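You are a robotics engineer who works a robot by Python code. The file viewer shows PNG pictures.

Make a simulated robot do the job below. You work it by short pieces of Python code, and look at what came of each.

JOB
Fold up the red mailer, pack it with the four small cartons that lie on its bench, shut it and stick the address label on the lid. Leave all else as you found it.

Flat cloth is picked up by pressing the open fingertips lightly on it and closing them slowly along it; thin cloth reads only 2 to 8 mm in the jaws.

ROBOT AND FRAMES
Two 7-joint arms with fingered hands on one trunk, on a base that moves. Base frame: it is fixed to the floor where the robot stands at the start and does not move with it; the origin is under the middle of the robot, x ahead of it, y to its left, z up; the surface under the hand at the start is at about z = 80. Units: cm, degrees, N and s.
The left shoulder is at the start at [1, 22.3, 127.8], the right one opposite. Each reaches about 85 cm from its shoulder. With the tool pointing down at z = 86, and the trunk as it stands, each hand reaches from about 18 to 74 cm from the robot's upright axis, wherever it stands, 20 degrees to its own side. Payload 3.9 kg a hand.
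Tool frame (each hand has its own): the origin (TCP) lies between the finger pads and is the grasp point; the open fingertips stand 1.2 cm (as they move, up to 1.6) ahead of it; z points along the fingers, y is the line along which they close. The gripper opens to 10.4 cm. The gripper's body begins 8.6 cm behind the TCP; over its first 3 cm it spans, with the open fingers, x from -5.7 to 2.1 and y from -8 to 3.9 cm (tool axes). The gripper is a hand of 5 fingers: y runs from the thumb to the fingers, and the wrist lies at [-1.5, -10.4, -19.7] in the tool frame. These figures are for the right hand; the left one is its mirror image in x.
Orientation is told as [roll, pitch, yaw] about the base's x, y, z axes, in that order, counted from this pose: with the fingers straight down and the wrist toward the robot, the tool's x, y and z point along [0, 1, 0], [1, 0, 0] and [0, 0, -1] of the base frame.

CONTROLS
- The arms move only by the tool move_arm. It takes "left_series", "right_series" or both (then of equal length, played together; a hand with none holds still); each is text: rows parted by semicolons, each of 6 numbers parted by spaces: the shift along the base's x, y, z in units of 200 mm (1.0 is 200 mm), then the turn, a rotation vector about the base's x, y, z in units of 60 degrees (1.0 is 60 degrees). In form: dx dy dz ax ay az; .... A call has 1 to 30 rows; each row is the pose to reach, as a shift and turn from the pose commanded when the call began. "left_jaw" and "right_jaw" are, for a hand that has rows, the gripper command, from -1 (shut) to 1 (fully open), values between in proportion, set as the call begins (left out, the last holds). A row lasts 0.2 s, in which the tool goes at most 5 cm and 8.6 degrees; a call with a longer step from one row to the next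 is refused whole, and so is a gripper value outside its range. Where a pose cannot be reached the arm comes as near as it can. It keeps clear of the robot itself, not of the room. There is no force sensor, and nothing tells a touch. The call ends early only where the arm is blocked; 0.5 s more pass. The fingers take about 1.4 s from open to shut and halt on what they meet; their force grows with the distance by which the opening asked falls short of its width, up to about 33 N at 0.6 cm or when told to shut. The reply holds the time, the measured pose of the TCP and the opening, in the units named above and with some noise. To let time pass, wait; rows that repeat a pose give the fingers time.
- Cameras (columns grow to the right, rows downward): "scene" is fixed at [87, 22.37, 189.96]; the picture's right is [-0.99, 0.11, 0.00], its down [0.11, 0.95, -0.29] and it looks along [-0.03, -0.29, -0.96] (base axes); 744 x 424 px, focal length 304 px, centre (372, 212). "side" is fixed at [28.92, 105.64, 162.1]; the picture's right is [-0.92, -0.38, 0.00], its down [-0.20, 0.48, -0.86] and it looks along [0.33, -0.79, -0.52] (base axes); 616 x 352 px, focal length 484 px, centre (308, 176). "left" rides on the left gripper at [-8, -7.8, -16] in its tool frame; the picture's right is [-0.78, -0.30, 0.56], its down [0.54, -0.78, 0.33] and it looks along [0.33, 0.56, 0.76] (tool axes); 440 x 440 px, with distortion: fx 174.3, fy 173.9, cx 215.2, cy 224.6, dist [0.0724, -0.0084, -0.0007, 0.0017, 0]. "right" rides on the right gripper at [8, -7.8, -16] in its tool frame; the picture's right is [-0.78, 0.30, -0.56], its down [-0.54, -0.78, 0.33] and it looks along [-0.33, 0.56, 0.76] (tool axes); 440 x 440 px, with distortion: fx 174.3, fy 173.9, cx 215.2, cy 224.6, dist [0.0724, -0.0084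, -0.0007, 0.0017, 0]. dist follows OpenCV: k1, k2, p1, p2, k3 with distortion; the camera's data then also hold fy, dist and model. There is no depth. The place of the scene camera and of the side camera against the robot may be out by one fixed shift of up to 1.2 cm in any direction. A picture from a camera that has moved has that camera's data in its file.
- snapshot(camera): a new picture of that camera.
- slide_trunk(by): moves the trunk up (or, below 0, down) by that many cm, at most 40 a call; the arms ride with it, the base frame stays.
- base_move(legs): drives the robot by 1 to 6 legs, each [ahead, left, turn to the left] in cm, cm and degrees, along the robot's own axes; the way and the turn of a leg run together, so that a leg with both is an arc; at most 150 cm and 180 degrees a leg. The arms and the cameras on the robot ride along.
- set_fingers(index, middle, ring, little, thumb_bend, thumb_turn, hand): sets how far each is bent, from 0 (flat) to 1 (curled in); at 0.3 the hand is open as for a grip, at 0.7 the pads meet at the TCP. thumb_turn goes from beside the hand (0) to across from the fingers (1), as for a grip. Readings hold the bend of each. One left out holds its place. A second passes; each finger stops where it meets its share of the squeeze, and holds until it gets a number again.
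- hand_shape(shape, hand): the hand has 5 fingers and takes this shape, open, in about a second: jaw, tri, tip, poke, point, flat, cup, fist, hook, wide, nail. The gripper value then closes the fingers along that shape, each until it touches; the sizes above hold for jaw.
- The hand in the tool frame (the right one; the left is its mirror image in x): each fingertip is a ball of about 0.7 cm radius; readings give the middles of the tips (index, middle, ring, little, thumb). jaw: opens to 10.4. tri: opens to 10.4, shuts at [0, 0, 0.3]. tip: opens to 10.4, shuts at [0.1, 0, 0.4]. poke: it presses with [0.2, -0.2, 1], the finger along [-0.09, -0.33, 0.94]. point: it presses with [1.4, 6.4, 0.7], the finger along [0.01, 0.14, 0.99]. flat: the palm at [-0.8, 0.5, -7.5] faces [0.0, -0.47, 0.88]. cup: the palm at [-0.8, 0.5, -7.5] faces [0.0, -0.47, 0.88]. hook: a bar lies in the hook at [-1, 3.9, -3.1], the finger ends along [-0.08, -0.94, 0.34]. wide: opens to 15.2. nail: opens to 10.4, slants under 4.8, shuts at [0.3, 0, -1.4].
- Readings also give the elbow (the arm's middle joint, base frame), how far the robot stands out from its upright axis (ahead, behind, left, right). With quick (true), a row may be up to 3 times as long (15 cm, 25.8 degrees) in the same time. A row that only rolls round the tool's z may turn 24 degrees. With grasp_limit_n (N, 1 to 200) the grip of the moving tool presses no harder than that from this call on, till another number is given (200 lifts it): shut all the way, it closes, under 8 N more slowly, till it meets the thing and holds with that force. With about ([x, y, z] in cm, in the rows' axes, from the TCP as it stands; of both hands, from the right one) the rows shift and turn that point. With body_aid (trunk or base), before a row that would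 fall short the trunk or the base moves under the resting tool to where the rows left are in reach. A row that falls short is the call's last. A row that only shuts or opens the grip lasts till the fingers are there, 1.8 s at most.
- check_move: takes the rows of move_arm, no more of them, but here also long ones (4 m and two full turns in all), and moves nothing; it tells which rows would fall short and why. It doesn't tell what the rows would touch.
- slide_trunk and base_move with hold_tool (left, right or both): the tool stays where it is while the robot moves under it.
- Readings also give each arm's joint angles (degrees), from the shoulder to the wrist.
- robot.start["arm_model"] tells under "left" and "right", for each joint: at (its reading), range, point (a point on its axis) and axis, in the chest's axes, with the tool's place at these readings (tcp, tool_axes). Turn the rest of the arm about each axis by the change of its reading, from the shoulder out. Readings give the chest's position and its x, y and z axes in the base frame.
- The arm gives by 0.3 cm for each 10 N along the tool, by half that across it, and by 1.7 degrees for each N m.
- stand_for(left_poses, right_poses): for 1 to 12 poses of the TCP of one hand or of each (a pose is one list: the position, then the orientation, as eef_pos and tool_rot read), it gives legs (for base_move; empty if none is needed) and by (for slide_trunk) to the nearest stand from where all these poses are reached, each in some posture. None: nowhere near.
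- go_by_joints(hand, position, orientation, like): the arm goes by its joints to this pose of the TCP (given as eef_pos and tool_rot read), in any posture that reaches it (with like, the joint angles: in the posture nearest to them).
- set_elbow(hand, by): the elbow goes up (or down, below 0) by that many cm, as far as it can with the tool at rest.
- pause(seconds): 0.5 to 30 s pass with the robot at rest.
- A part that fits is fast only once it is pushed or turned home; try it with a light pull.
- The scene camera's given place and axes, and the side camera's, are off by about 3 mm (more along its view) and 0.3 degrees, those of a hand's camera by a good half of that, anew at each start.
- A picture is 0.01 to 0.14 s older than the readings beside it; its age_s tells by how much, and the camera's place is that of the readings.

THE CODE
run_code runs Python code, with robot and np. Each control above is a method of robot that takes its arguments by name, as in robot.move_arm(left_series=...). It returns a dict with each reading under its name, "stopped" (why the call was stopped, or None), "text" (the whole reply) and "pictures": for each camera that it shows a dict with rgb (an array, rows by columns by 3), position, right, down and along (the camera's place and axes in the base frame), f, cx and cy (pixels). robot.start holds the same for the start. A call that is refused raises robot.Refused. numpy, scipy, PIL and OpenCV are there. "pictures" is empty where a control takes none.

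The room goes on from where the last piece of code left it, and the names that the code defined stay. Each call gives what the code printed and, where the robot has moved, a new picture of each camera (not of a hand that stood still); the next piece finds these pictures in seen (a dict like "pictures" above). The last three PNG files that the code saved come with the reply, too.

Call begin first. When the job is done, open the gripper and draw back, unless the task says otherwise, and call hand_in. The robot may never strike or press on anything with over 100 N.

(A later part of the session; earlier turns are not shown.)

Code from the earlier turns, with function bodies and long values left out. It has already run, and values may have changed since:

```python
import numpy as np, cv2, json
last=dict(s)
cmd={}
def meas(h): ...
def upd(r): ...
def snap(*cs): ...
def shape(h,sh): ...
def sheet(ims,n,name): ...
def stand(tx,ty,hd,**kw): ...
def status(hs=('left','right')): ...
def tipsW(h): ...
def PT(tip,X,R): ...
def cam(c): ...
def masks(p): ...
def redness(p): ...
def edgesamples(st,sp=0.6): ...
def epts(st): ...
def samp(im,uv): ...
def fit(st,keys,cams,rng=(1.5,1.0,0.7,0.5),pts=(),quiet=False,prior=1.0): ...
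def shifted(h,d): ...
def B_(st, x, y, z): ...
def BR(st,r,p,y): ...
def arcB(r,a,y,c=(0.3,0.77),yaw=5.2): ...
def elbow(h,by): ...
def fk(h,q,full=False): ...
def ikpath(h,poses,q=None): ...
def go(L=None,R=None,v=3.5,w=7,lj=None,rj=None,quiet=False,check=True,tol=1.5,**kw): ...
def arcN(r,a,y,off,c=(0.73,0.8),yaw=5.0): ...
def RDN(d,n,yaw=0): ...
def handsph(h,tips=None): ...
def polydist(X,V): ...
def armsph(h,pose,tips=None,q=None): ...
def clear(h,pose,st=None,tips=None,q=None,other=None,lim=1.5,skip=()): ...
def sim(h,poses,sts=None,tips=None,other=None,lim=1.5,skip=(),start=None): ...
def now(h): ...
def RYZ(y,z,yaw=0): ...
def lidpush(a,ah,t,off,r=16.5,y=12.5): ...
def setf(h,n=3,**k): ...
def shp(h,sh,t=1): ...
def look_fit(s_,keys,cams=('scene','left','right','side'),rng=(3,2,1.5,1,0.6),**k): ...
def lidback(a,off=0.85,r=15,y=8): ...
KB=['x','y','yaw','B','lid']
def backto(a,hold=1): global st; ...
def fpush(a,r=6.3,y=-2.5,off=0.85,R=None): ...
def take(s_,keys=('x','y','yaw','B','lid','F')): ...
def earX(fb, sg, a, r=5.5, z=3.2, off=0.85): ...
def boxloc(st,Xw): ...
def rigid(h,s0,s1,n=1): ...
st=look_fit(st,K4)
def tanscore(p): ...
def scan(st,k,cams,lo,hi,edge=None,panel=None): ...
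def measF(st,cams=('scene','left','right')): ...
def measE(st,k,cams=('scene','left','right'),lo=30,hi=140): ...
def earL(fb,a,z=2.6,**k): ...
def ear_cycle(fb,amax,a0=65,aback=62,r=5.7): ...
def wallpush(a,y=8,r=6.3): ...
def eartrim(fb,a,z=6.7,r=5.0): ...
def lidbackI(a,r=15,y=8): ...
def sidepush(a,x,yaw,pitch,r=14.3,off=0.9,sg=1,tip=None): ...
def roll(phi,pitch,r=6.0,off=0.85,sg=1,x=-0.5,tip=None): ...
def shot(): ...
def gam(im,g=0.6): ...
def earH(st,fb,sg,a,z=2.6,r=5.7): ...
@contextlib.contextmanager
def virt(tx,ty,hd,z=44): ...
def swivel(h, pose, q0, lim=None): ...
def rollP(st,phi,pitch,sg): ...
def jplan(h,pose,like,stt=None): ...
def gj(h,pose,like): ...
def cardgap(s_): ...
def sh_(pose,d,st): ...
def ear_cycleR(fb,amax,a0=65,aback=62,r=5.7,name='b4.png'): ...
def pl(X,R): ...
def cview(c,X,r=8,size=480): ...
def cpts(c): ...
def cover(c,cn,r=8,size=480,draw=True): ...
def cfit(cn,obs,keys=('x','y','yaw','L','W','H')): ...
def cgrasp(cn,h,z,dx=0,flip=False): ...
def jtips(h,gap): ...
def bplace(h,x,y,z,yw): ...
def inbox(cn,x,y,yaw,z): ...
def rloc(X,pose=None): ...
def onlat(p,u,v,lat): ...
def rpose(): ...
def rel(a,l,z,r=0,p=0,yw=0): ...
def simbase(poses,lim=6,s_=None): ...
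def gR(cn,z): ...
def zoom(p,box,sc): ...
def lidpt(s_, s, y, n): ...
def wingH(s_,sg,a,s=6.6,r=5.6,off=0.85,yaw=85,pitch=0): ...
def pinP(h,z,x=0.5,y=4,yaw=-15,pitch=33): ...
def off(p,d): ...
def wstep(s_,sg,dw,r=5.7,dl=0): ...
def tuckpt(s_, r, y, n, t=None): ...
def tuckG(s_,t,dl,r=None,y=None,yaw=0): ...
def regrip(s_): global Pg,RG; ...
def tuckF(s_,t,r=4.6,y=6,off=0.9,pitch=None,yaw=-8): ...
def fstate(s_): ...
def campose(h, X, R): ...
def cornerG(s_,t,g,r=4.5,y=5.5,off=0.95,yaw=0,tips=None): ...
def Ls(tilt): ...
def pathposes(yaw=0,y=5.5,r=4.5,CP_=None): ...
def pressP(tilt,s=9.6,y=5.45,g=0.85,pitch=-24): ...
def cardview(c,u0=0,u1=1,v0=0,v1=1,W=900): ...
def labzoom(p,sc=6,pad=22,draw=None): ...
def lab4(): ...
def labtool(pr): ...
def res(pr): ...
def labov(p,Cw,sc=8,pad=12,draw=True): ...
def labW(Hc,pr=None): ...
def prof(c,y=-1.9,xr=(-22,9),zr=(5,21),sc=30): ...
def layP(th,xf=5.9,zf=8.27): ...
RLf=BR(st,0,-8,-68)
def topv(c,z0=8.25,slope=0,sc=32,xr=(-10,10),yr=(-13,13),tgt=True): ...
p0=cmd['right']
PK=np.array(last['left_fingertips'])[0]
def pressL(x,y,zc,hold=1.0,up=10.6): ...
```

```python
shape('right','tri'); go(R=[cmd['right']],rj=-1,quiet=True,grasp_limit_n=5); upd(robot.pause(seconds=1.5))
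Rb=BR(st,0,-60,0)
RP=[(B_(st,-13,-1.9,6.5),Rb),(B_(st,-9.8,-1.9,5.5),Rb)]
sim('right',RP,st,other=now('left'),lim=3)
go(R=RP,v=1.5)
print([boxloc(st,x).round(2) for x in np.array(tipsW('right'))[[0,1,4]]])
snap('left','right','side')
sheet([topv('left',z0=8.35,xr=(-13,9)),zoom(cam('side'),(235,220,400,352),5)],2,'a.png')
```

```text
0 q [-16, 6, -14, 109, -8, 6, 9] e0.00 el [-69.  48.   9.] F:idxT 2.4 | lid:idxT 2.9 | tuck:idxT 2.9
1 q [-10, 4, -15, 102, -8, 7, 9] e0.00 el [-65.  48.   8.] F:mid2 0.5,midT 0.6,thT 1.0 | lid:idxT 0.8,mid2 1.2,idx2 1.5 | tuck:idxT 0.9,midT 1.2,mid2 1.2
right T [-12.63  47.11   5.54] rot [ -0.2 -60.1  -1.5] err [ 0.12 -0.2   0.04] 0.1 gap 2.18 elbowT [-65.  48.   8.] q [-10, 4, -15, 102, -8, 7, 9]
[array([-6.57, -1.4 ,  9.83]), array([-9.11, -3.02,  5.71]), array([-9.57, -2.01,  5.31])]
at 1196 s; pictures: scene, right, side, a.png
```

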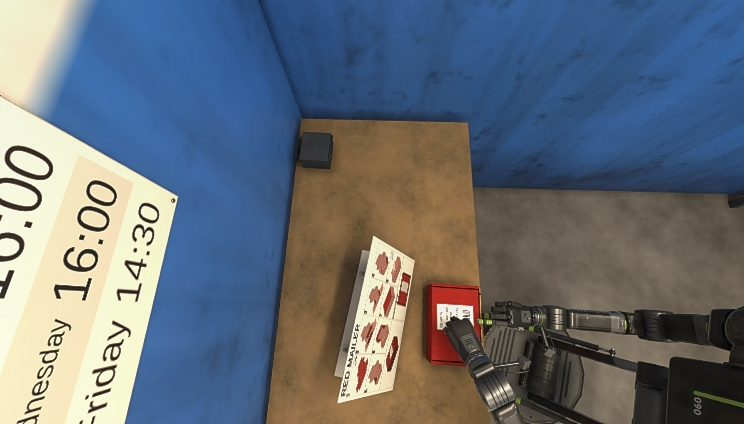

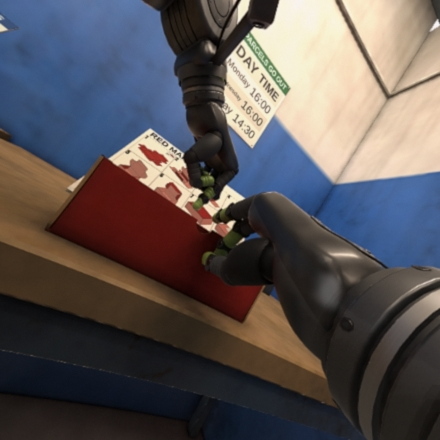

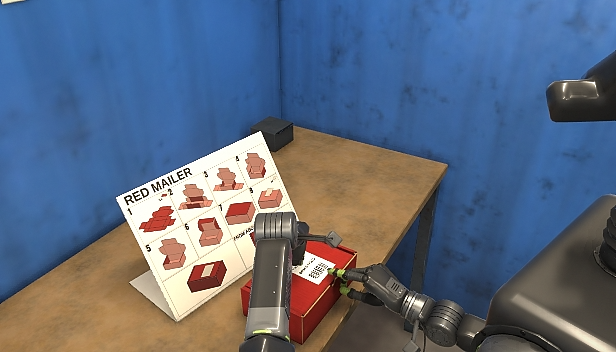

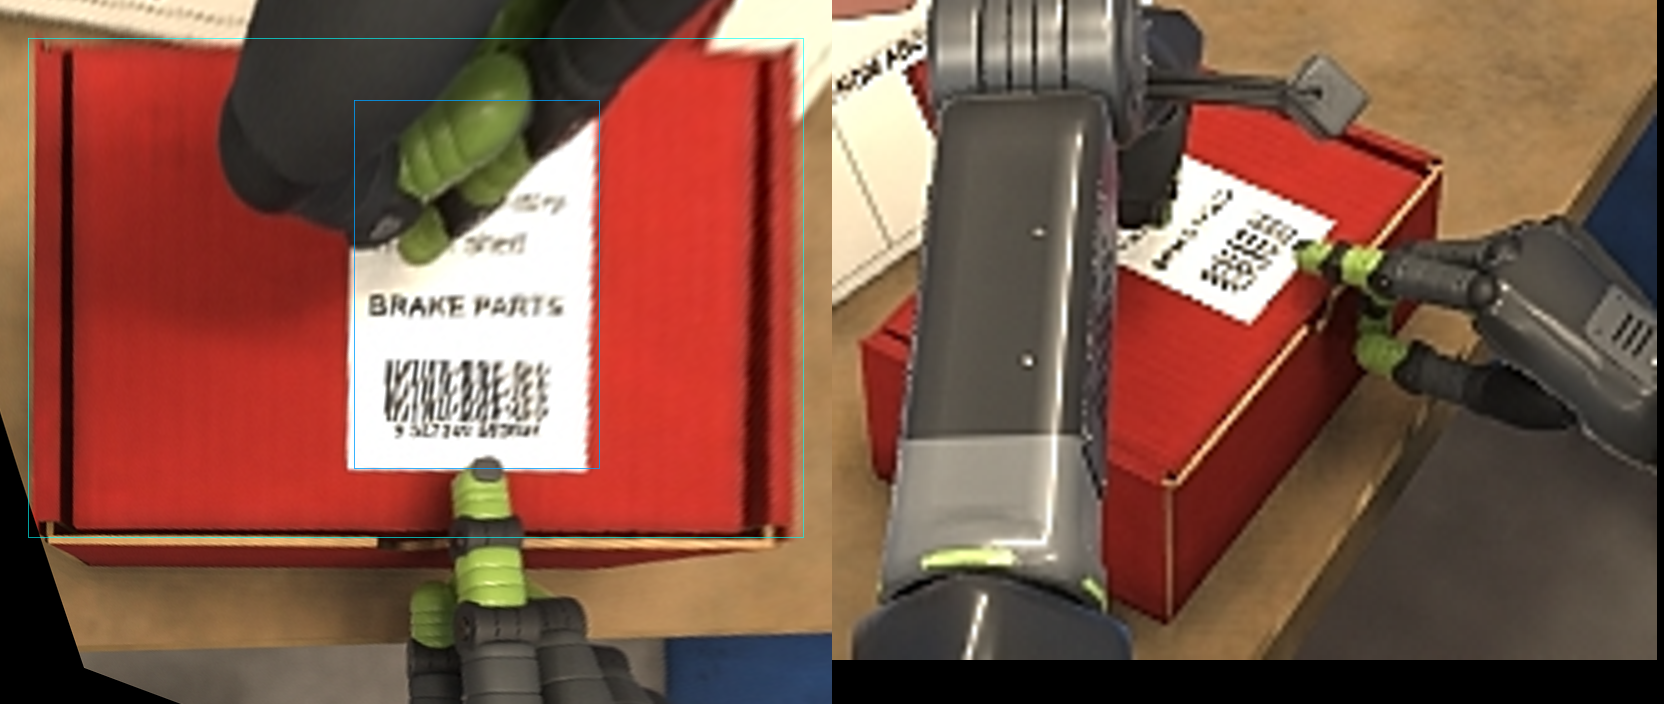

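```python
go(R=(B_(st,-9.25,-1.9,5.5),Rb),v=0.3)
go(L=[PT(PK,B_(st,1.5,-2.6,10.6),RLf)],v=1.5,quiet=True)
snap('left','side'); A0=cam('left'); S0=cam('side')
go(L=[PT(PK,B_(st,1.5,-2.6,9.4),RLf)],v=0.6,quiet=True)
go(L=[PT(PK,B_(st,1.5,-2.6,8.9),RLf)],v=0.2)
print(boxloc(st,tipsW('left')[0]).round(2))
go(L=[PT(PK,B_(st,0.3,-2.6,8.85),RLf)],v=0.15)
print(boxloc(st,tipsW('left')[0]).round(2),last['left_bend'])
go(L=[PT(PK,B_(st,0.3,-2.6,10.6),RLf)],v=0.6,quiet=True)
go(L=[PT(PK,B_(st,1.5,-2.6,10.6),RLf)],v=1.0,quiet=True)
snap('left','side')
sheet([topv(A0,z0=8.35,xr=(-11,9)),topv('left',z0=8.35,xr=(-11,9)),topv(S0,z0=8.35,xr=(-11,9)),topv('side',z0=8.35,xr=(-11,9))],2,'a.png')
```

```text
right T [-12.16  47.18   5.31] rot [ -0.3 -60.1  -1.5] err [ 0.05 -0.12 -0.19] 0.2 gap 2.14 elbowT [-65.  48.   8.] q [-9, 4, -15, 101, -8, 7, 9]
left T [-1.28 46.26  9.11] rot [  0.2  -8.  -69.6] err [ 0.13 -0.21 -0.07] 0.2 gap 0.02 elbowT [-21.  84.  22.] q [53, 5, -46, 68, 48, -60, -12]
[ 1.59 -2.65  8.77]
left T [-2.57 46.43  9.19] rot [  0.   -8.1 -69.6] err [ 0.05 -0.08  0.06] 0.1 gap 0.02 elbowT [-21.  84.  21.] q [52, 6, -47, 72, 46, -60, -10]
[ 0.27 -2.7   8.9 ] [0.7, 0.93, 0.95, 0.96, 1.0, 1.0]
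at 1206 s; pictures: scene, right, left, side, a.png
```

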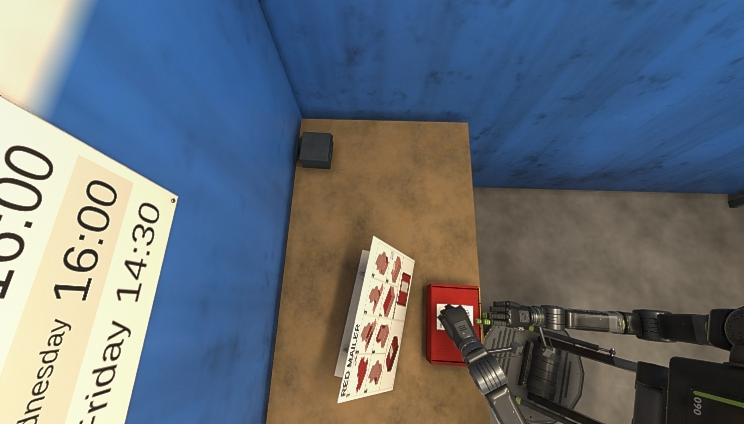

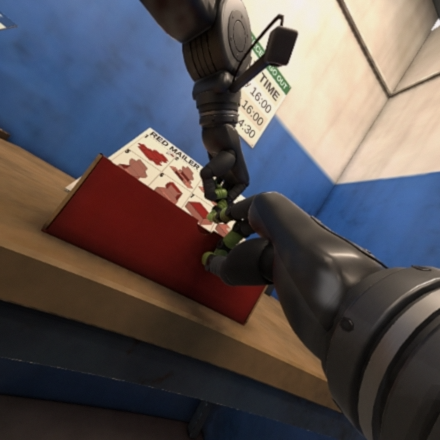

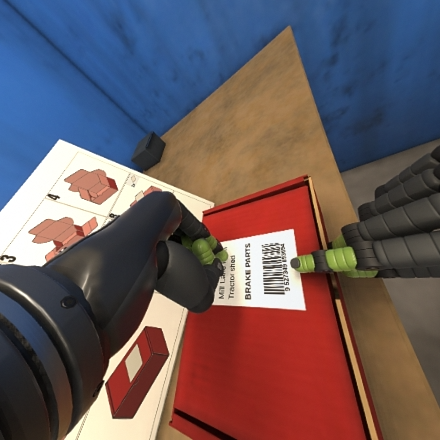

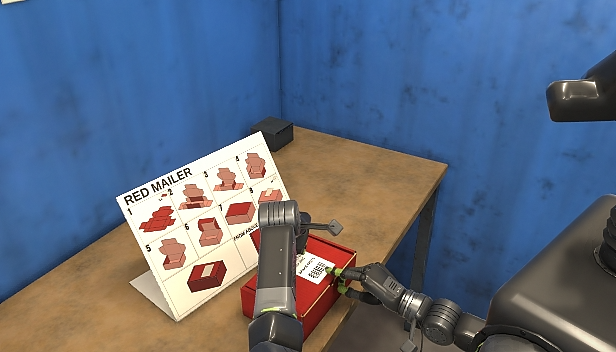

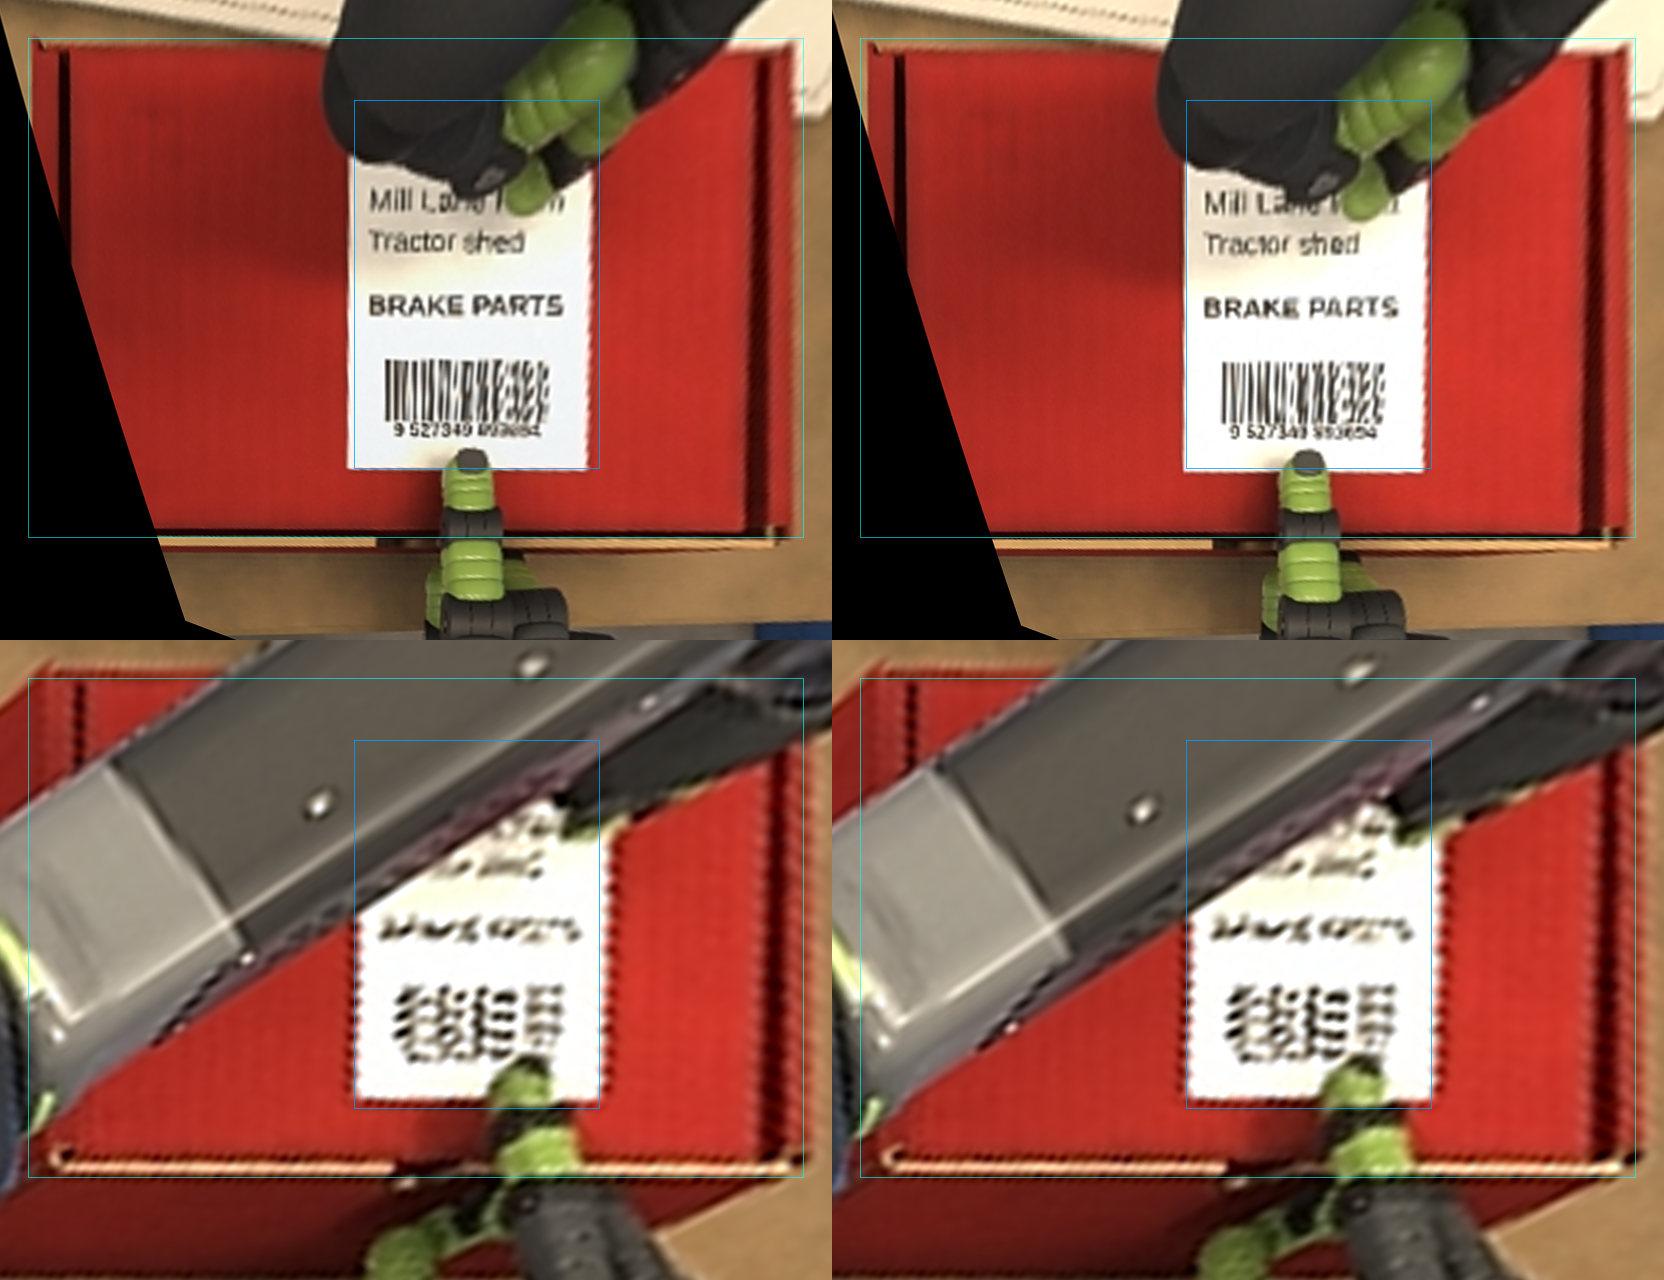

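```python
A0=cam('left'); S0=cam('side')
go(L=[PT(PK,B_(st,1.5,-2.6,9.4),RLf)],v=0.6,quiet=True)
go(L=[PT(PK,B_(st,1.5,-2.6,8.68),RLf)],v=0.2)
print(boxloc(st,tipsW('left')[0]).round(2))
go(L=[PT(PK,B_(st,-0.3,-2.6,8.6),RLf)],v=0.15)
print(boxloc(st,tipsW('left')[0]).round(2),last['left_bend'])
go(L=[PT(PK,B_(st,-0.3,-2.6,10.6),RLf)],v=0.6,quiet=True)
go(L=[PT(PK,B_(st,1.5,-2.6,10.6),RLf)],v=1.0,quiet=True)
snap('left','side')
sheet([topv(A0,z0=8.35,xr=(-11,9)),topv('left',z0=8.35,xr=(-11,9)),topv(S0,z0=8.35,xr=(-11,9)),topv('side',z0=8.35,xr=(-11,9))],2,'a.png')
```

```text
left T [-1.48 46.2   9.19] rot [ -0.1  -8.2 -69.6] err [-0.07 -0.28  0.23] 0.2 gap 0.02 elbowT [-21.  84.  21.] q [53, 5, -46, 69, 47, -60, -12]
[ 1.33 -2.76  8.98]
left T [-3.12 46.4   9.18] rot [  0.   -8.2 -69.6] err [ 0.1  -0.13  0.3 ] 0.2 gap 0.02 elbowT [-21.  84.  20.] q [51, 6, -47, 73, 45, -61, -9]
[-0.49 -2.68  8.85] [0.71, 0.93, 0.95, 0.96, 1.0, 1.0]
at 1216 s; pictures: scene, side, a.png
```

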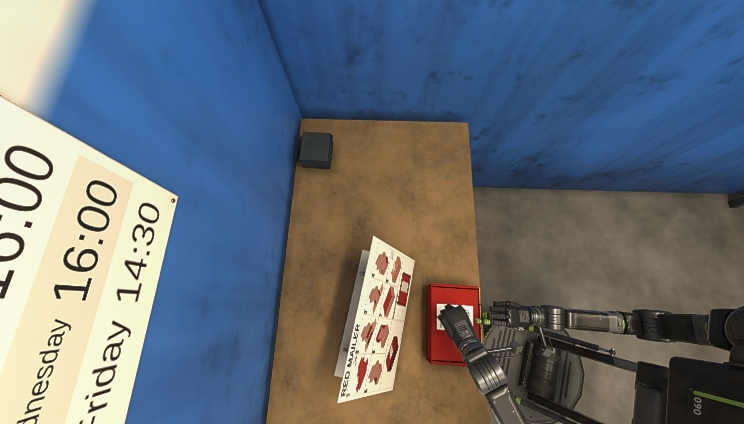

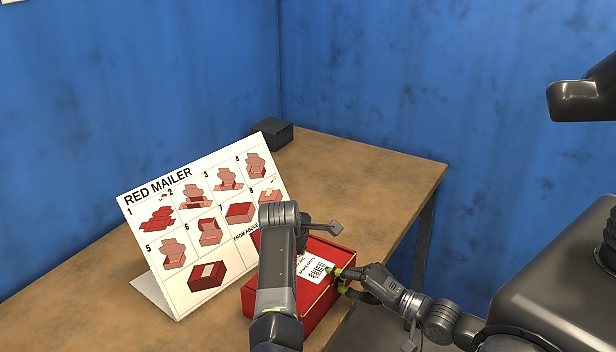

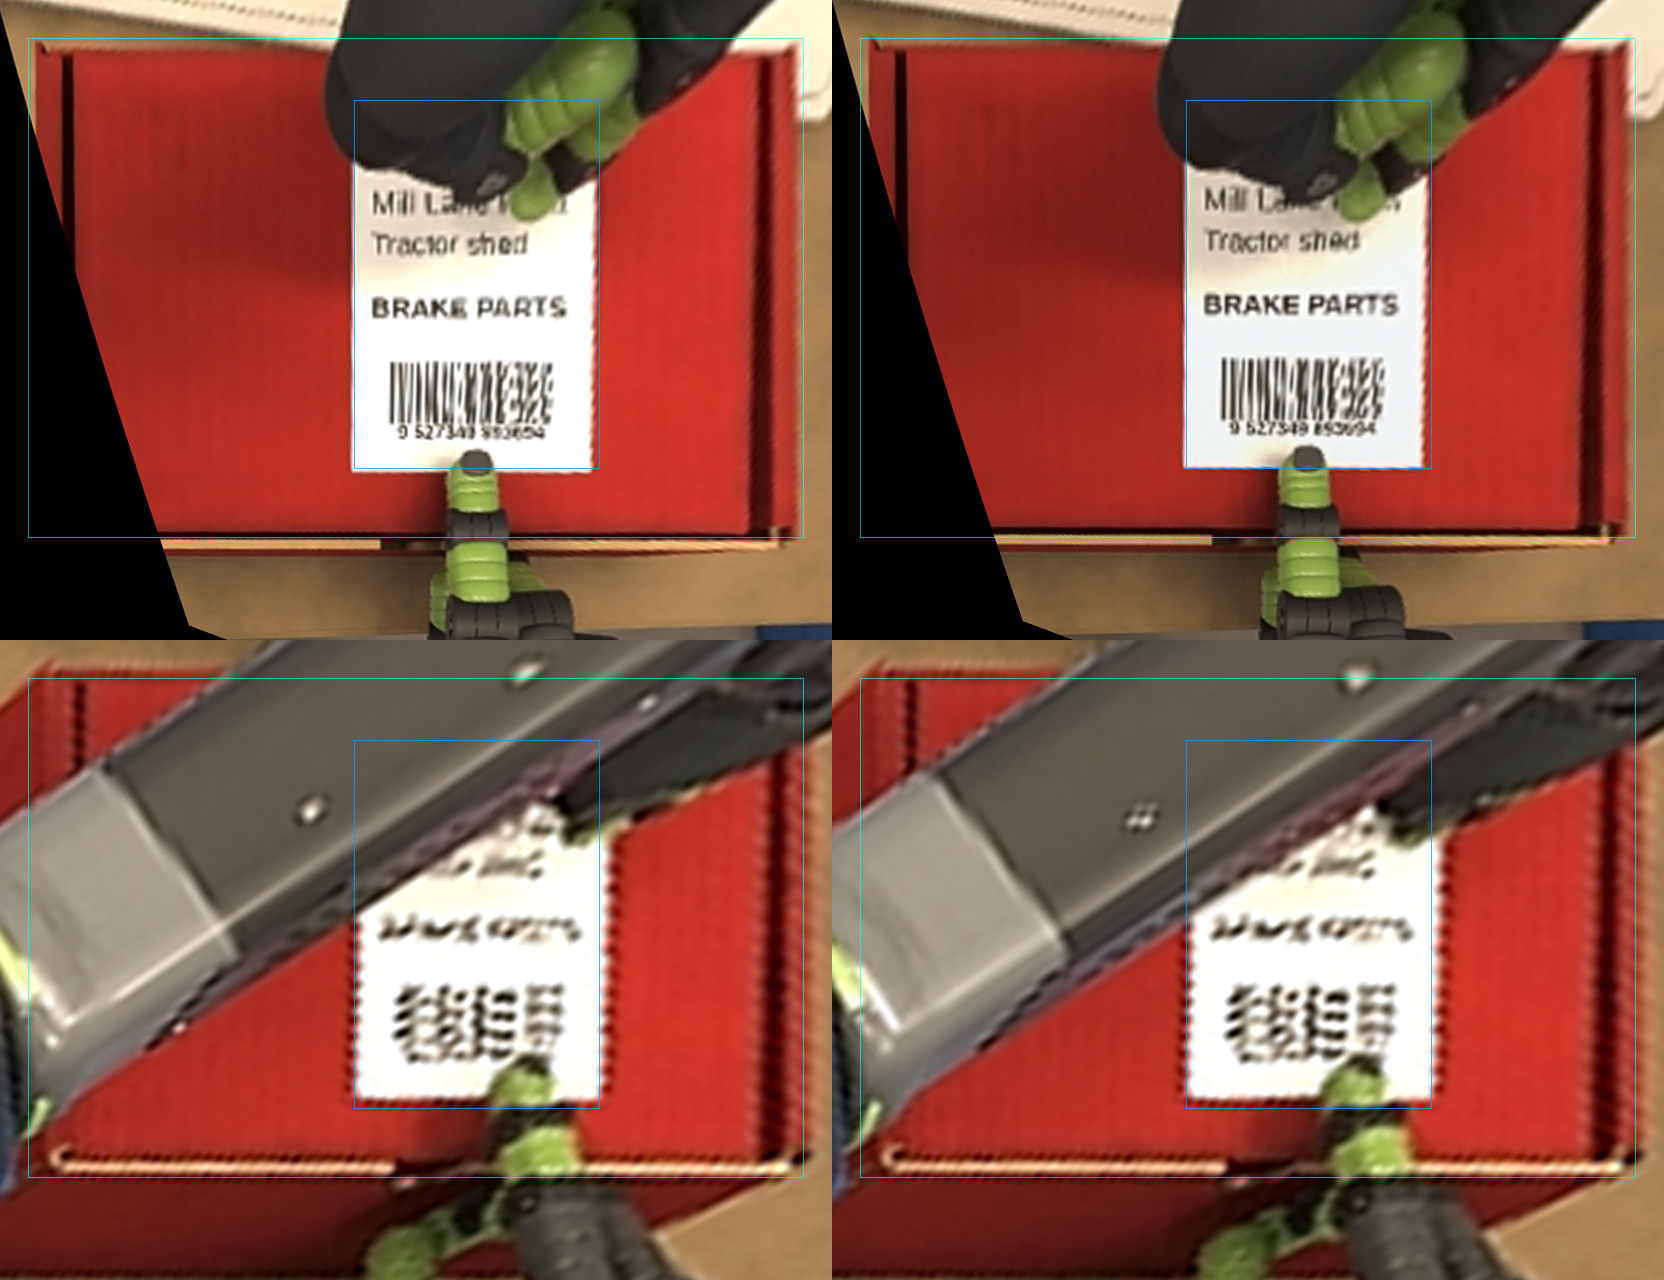

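```python
go(R=[(B_(st,-15,-2,6.5),Rb)],v=1.5)
go(L=[PT(PK,B_(st,1.5,-2.6,16),RLf),PT(PK,B_(st,-2,14,22),BR(st,0,-15,-52))],v=3,w=6)
snap('left'); FinL=cam('left')
go(L=[PT(PK,B_(st,-6,26,24),BR(st,0,-20,-40))],v=3,w=6)
go(R=[(B_(st,-15,-6,16),BR(st,0,-55,-5))],v=2.5)
x,y,h=rpose(); simbase([(x-14,y-2,h)],lim=5)
stand(x-14,y-2,h)
shp('left','jaw'); shp('right','jaw')
go(L=[cmd['left']],R=[cmd['right']],lj=1,rj=1,quiet=True,grasp_limit_n=200)
upd(robot.pause(seconds=15)); status()
snap('scene','side','left','right')
s2=fit(dict(st),KB,['scene','side','left','right'],rng=(2,1.5,1,0.6))
S0=robot.start['pictures']
sheet([zoom(S0['scene'],(260,110,500,424),2.4),zoom(cam('scene'),(260,110,500,424),2.4),topv(FinL,z0=8.35,sc=24),zoom(S0['side'],(100,100,450,352),1.8),zoom(cam('side'),(100,100,450,352),1.8),zoom(cam('side'),(235,220,370,352),4.6)],3,'a.png')
```

```text
right T [-17.94  47.22   6.55] rot [ -0.4 -60.2  -1.5] err [ 0.01 -0.14  0.05] 0.3 gap 2.14 elbowT [-71.  48.   9.] q [-19, 7, -14, 111, -7, 8, 9]
left T [-4.46 63.   22.11] rot [  0.  -15.  -53.7] err [ 0.03 -0.21 -0.15] 0.0 gap 0.02 elbowT [-22.  99.  21.] q [44, 30, -33, 115, 45, -77, 14]
left T [-8.2  75.32 24.23] rot [ -0.1 -20.  -41.7] err [ 0.   -0.   -0.01] 0.1 gap 0.02 elbowT [-29. 110.  22.] q [26, 49, -14, 136, 46, -75, 25]
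right T [-18.12  43.2   16.11] rot [ -0.3 -54.9  -6.6] err [-0.05 -0.17  0.11] 0.2 gap 2.14 elbowT [-69.  46.   9.] q [-16, 9, -11, 131, -5, -21, 10]
-60 69 -18 []
-64 69 -18 []
-69 68 -18 []
stop None robot at T [-69.13  67.66] -17.9 out [47.5, 35.5, 54.5, 32.7]
left jaw [0.3, 0.3, 0.3, 0.32, 0.3, 0.97] [[-0.64, 5.86, 0.32], [1.09, 5.91, 0.39], [2.75, 5.9, 0.0], [4.31, 5.42, -1.77], [0.03, -5.86, 0.24]]
right jaw [0.31, 0.3, 0.3, 0.32, 0.3, 0.97] [[0.58, 5.79, 0.27], [-1.17, 5.83, 0.43], [-2.82, 6.0, 0.01], [-4.28, 5.58, -1.81], [0.01, -5.99, 0.3]]
left T [-22.11  73.16  24.17] rot [ -0.1 -19.9 -41.9] err [ 0.17 -0.04 -0.02] 0.0 gap 10.36 elbowT [-43. 108.  22.] q [26, 49, -15, 136, 46, -75, 25]
right T [-32.28  41.32  16.12] rot [ -0.3 -54.9  -6.7] err [ 0.02 -0.01 -0.03] 0.1 gap 10.14 elbowT [-83.  44.   9.] q [-16, 9, -11, 131, -5, -21, 10]
fit n [223, 240, 221, 186] rms 0.85 x=-2.8(0.0) y=48.9(0.0) yaw=-1.8(0.2) B=86.7(0.4) lid=42.1(0.7)
at 1247 s; pictures: scene, right, left, side, a.png
```

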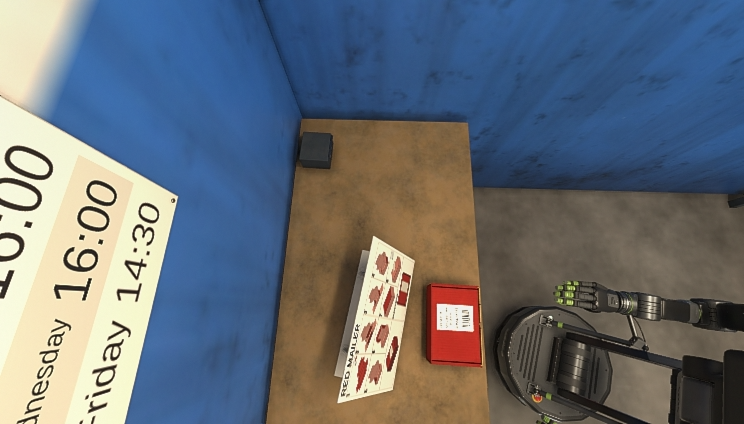

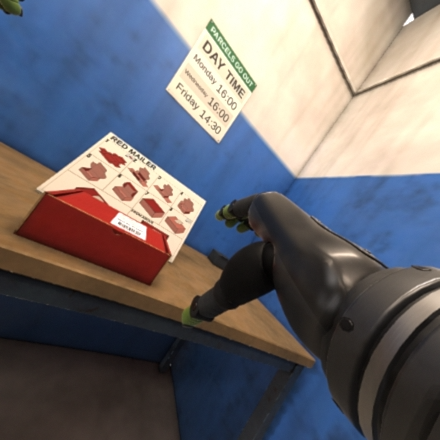

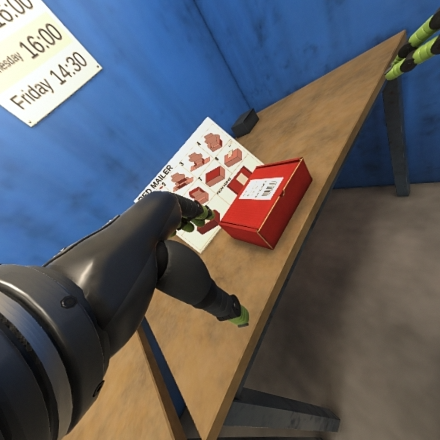

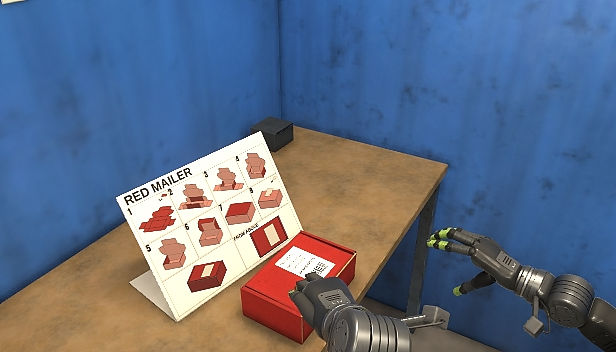

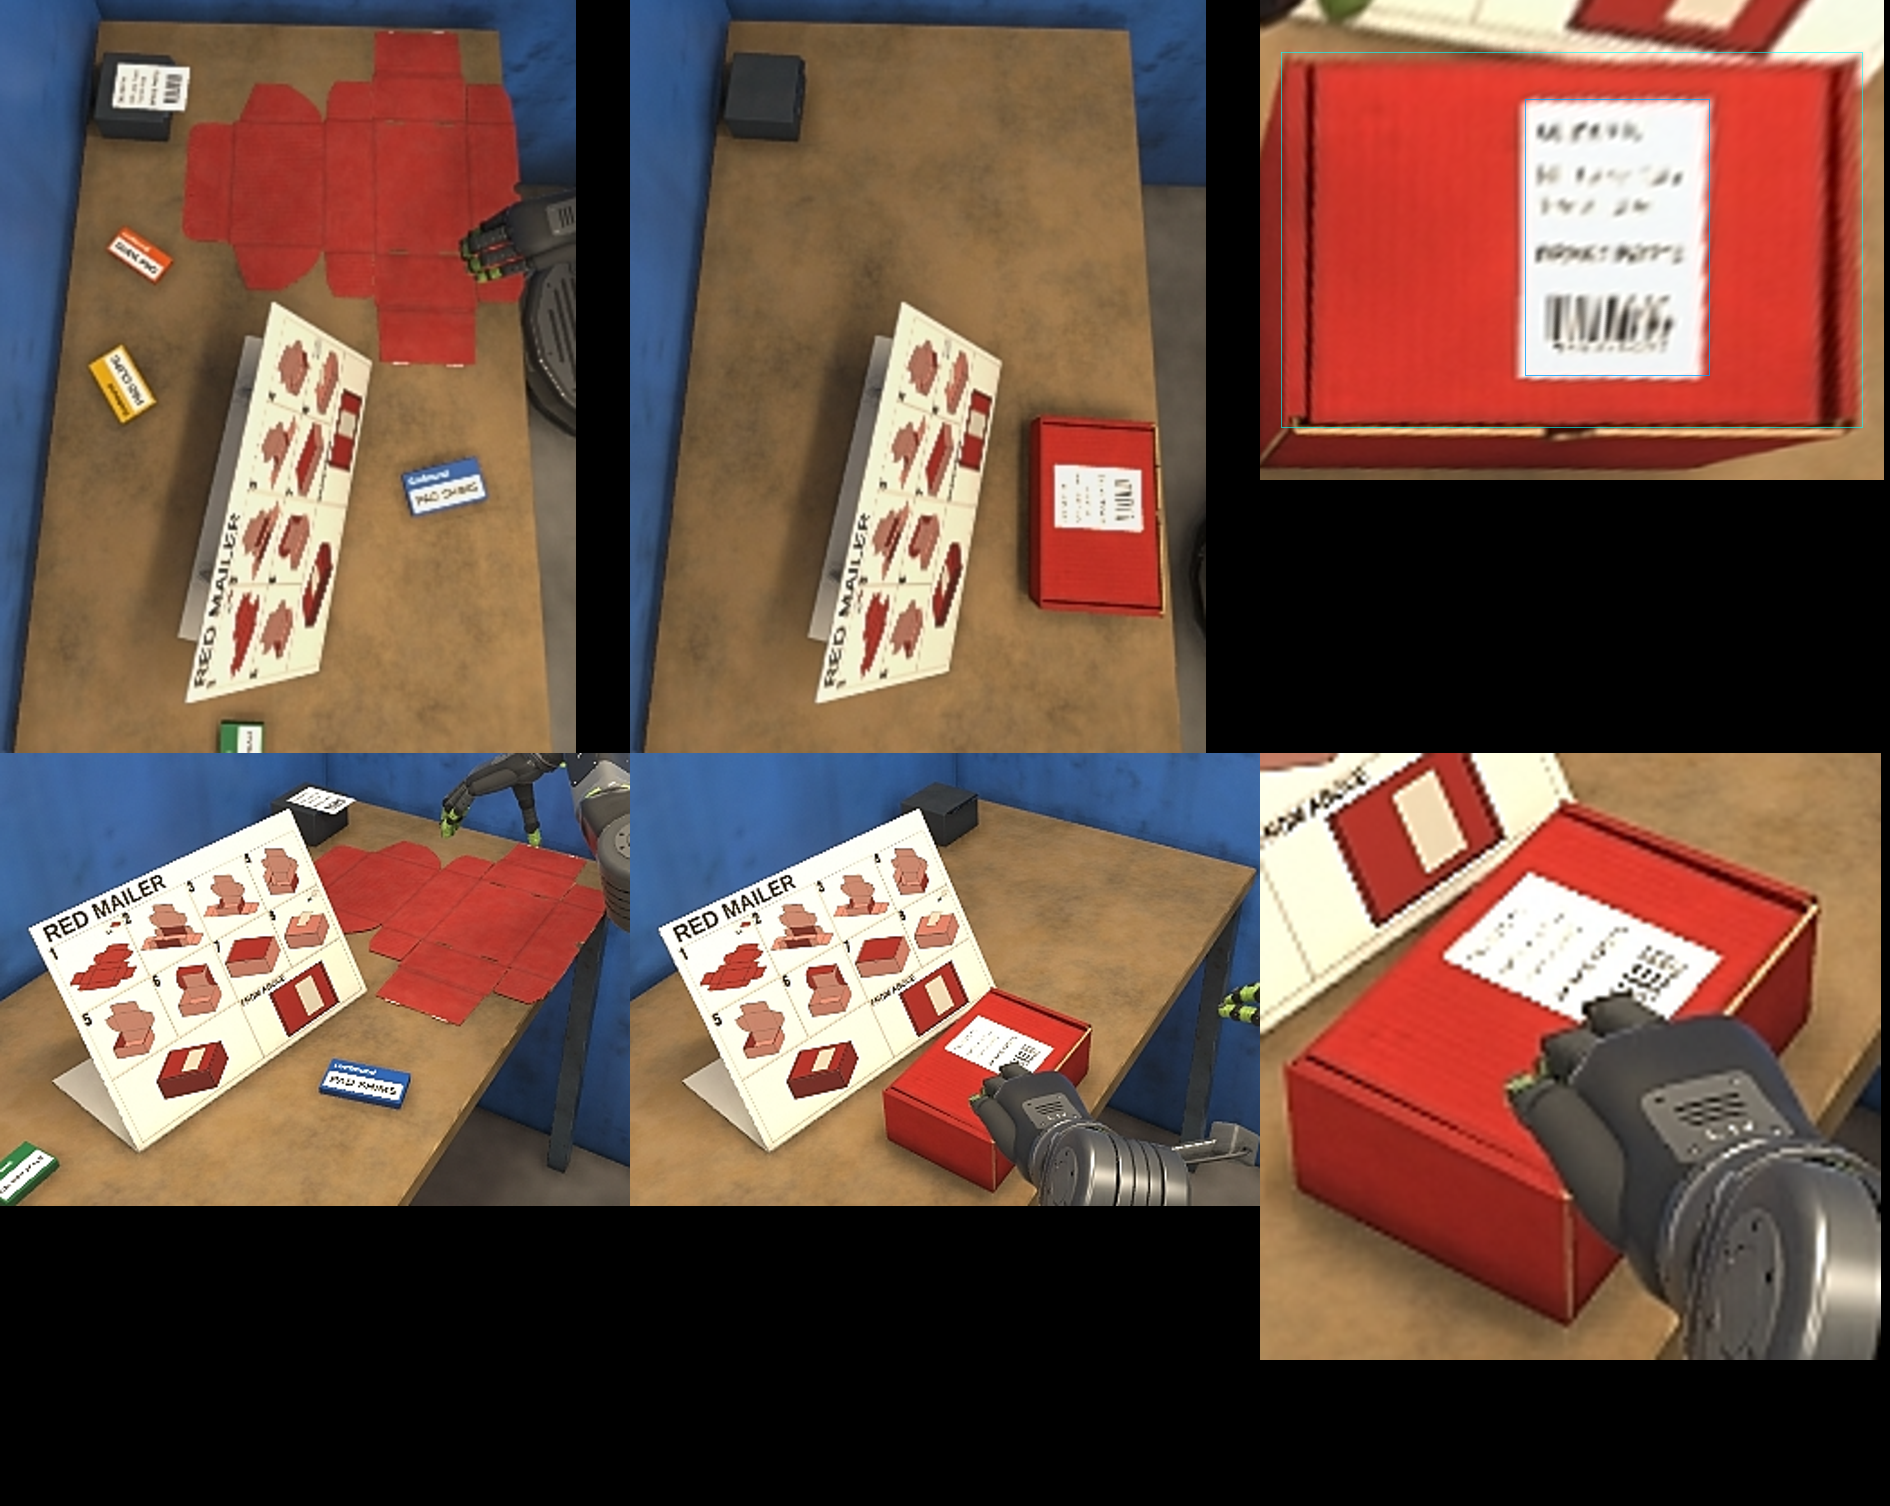

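Request:
hand_in()

```text
Handed in.
```

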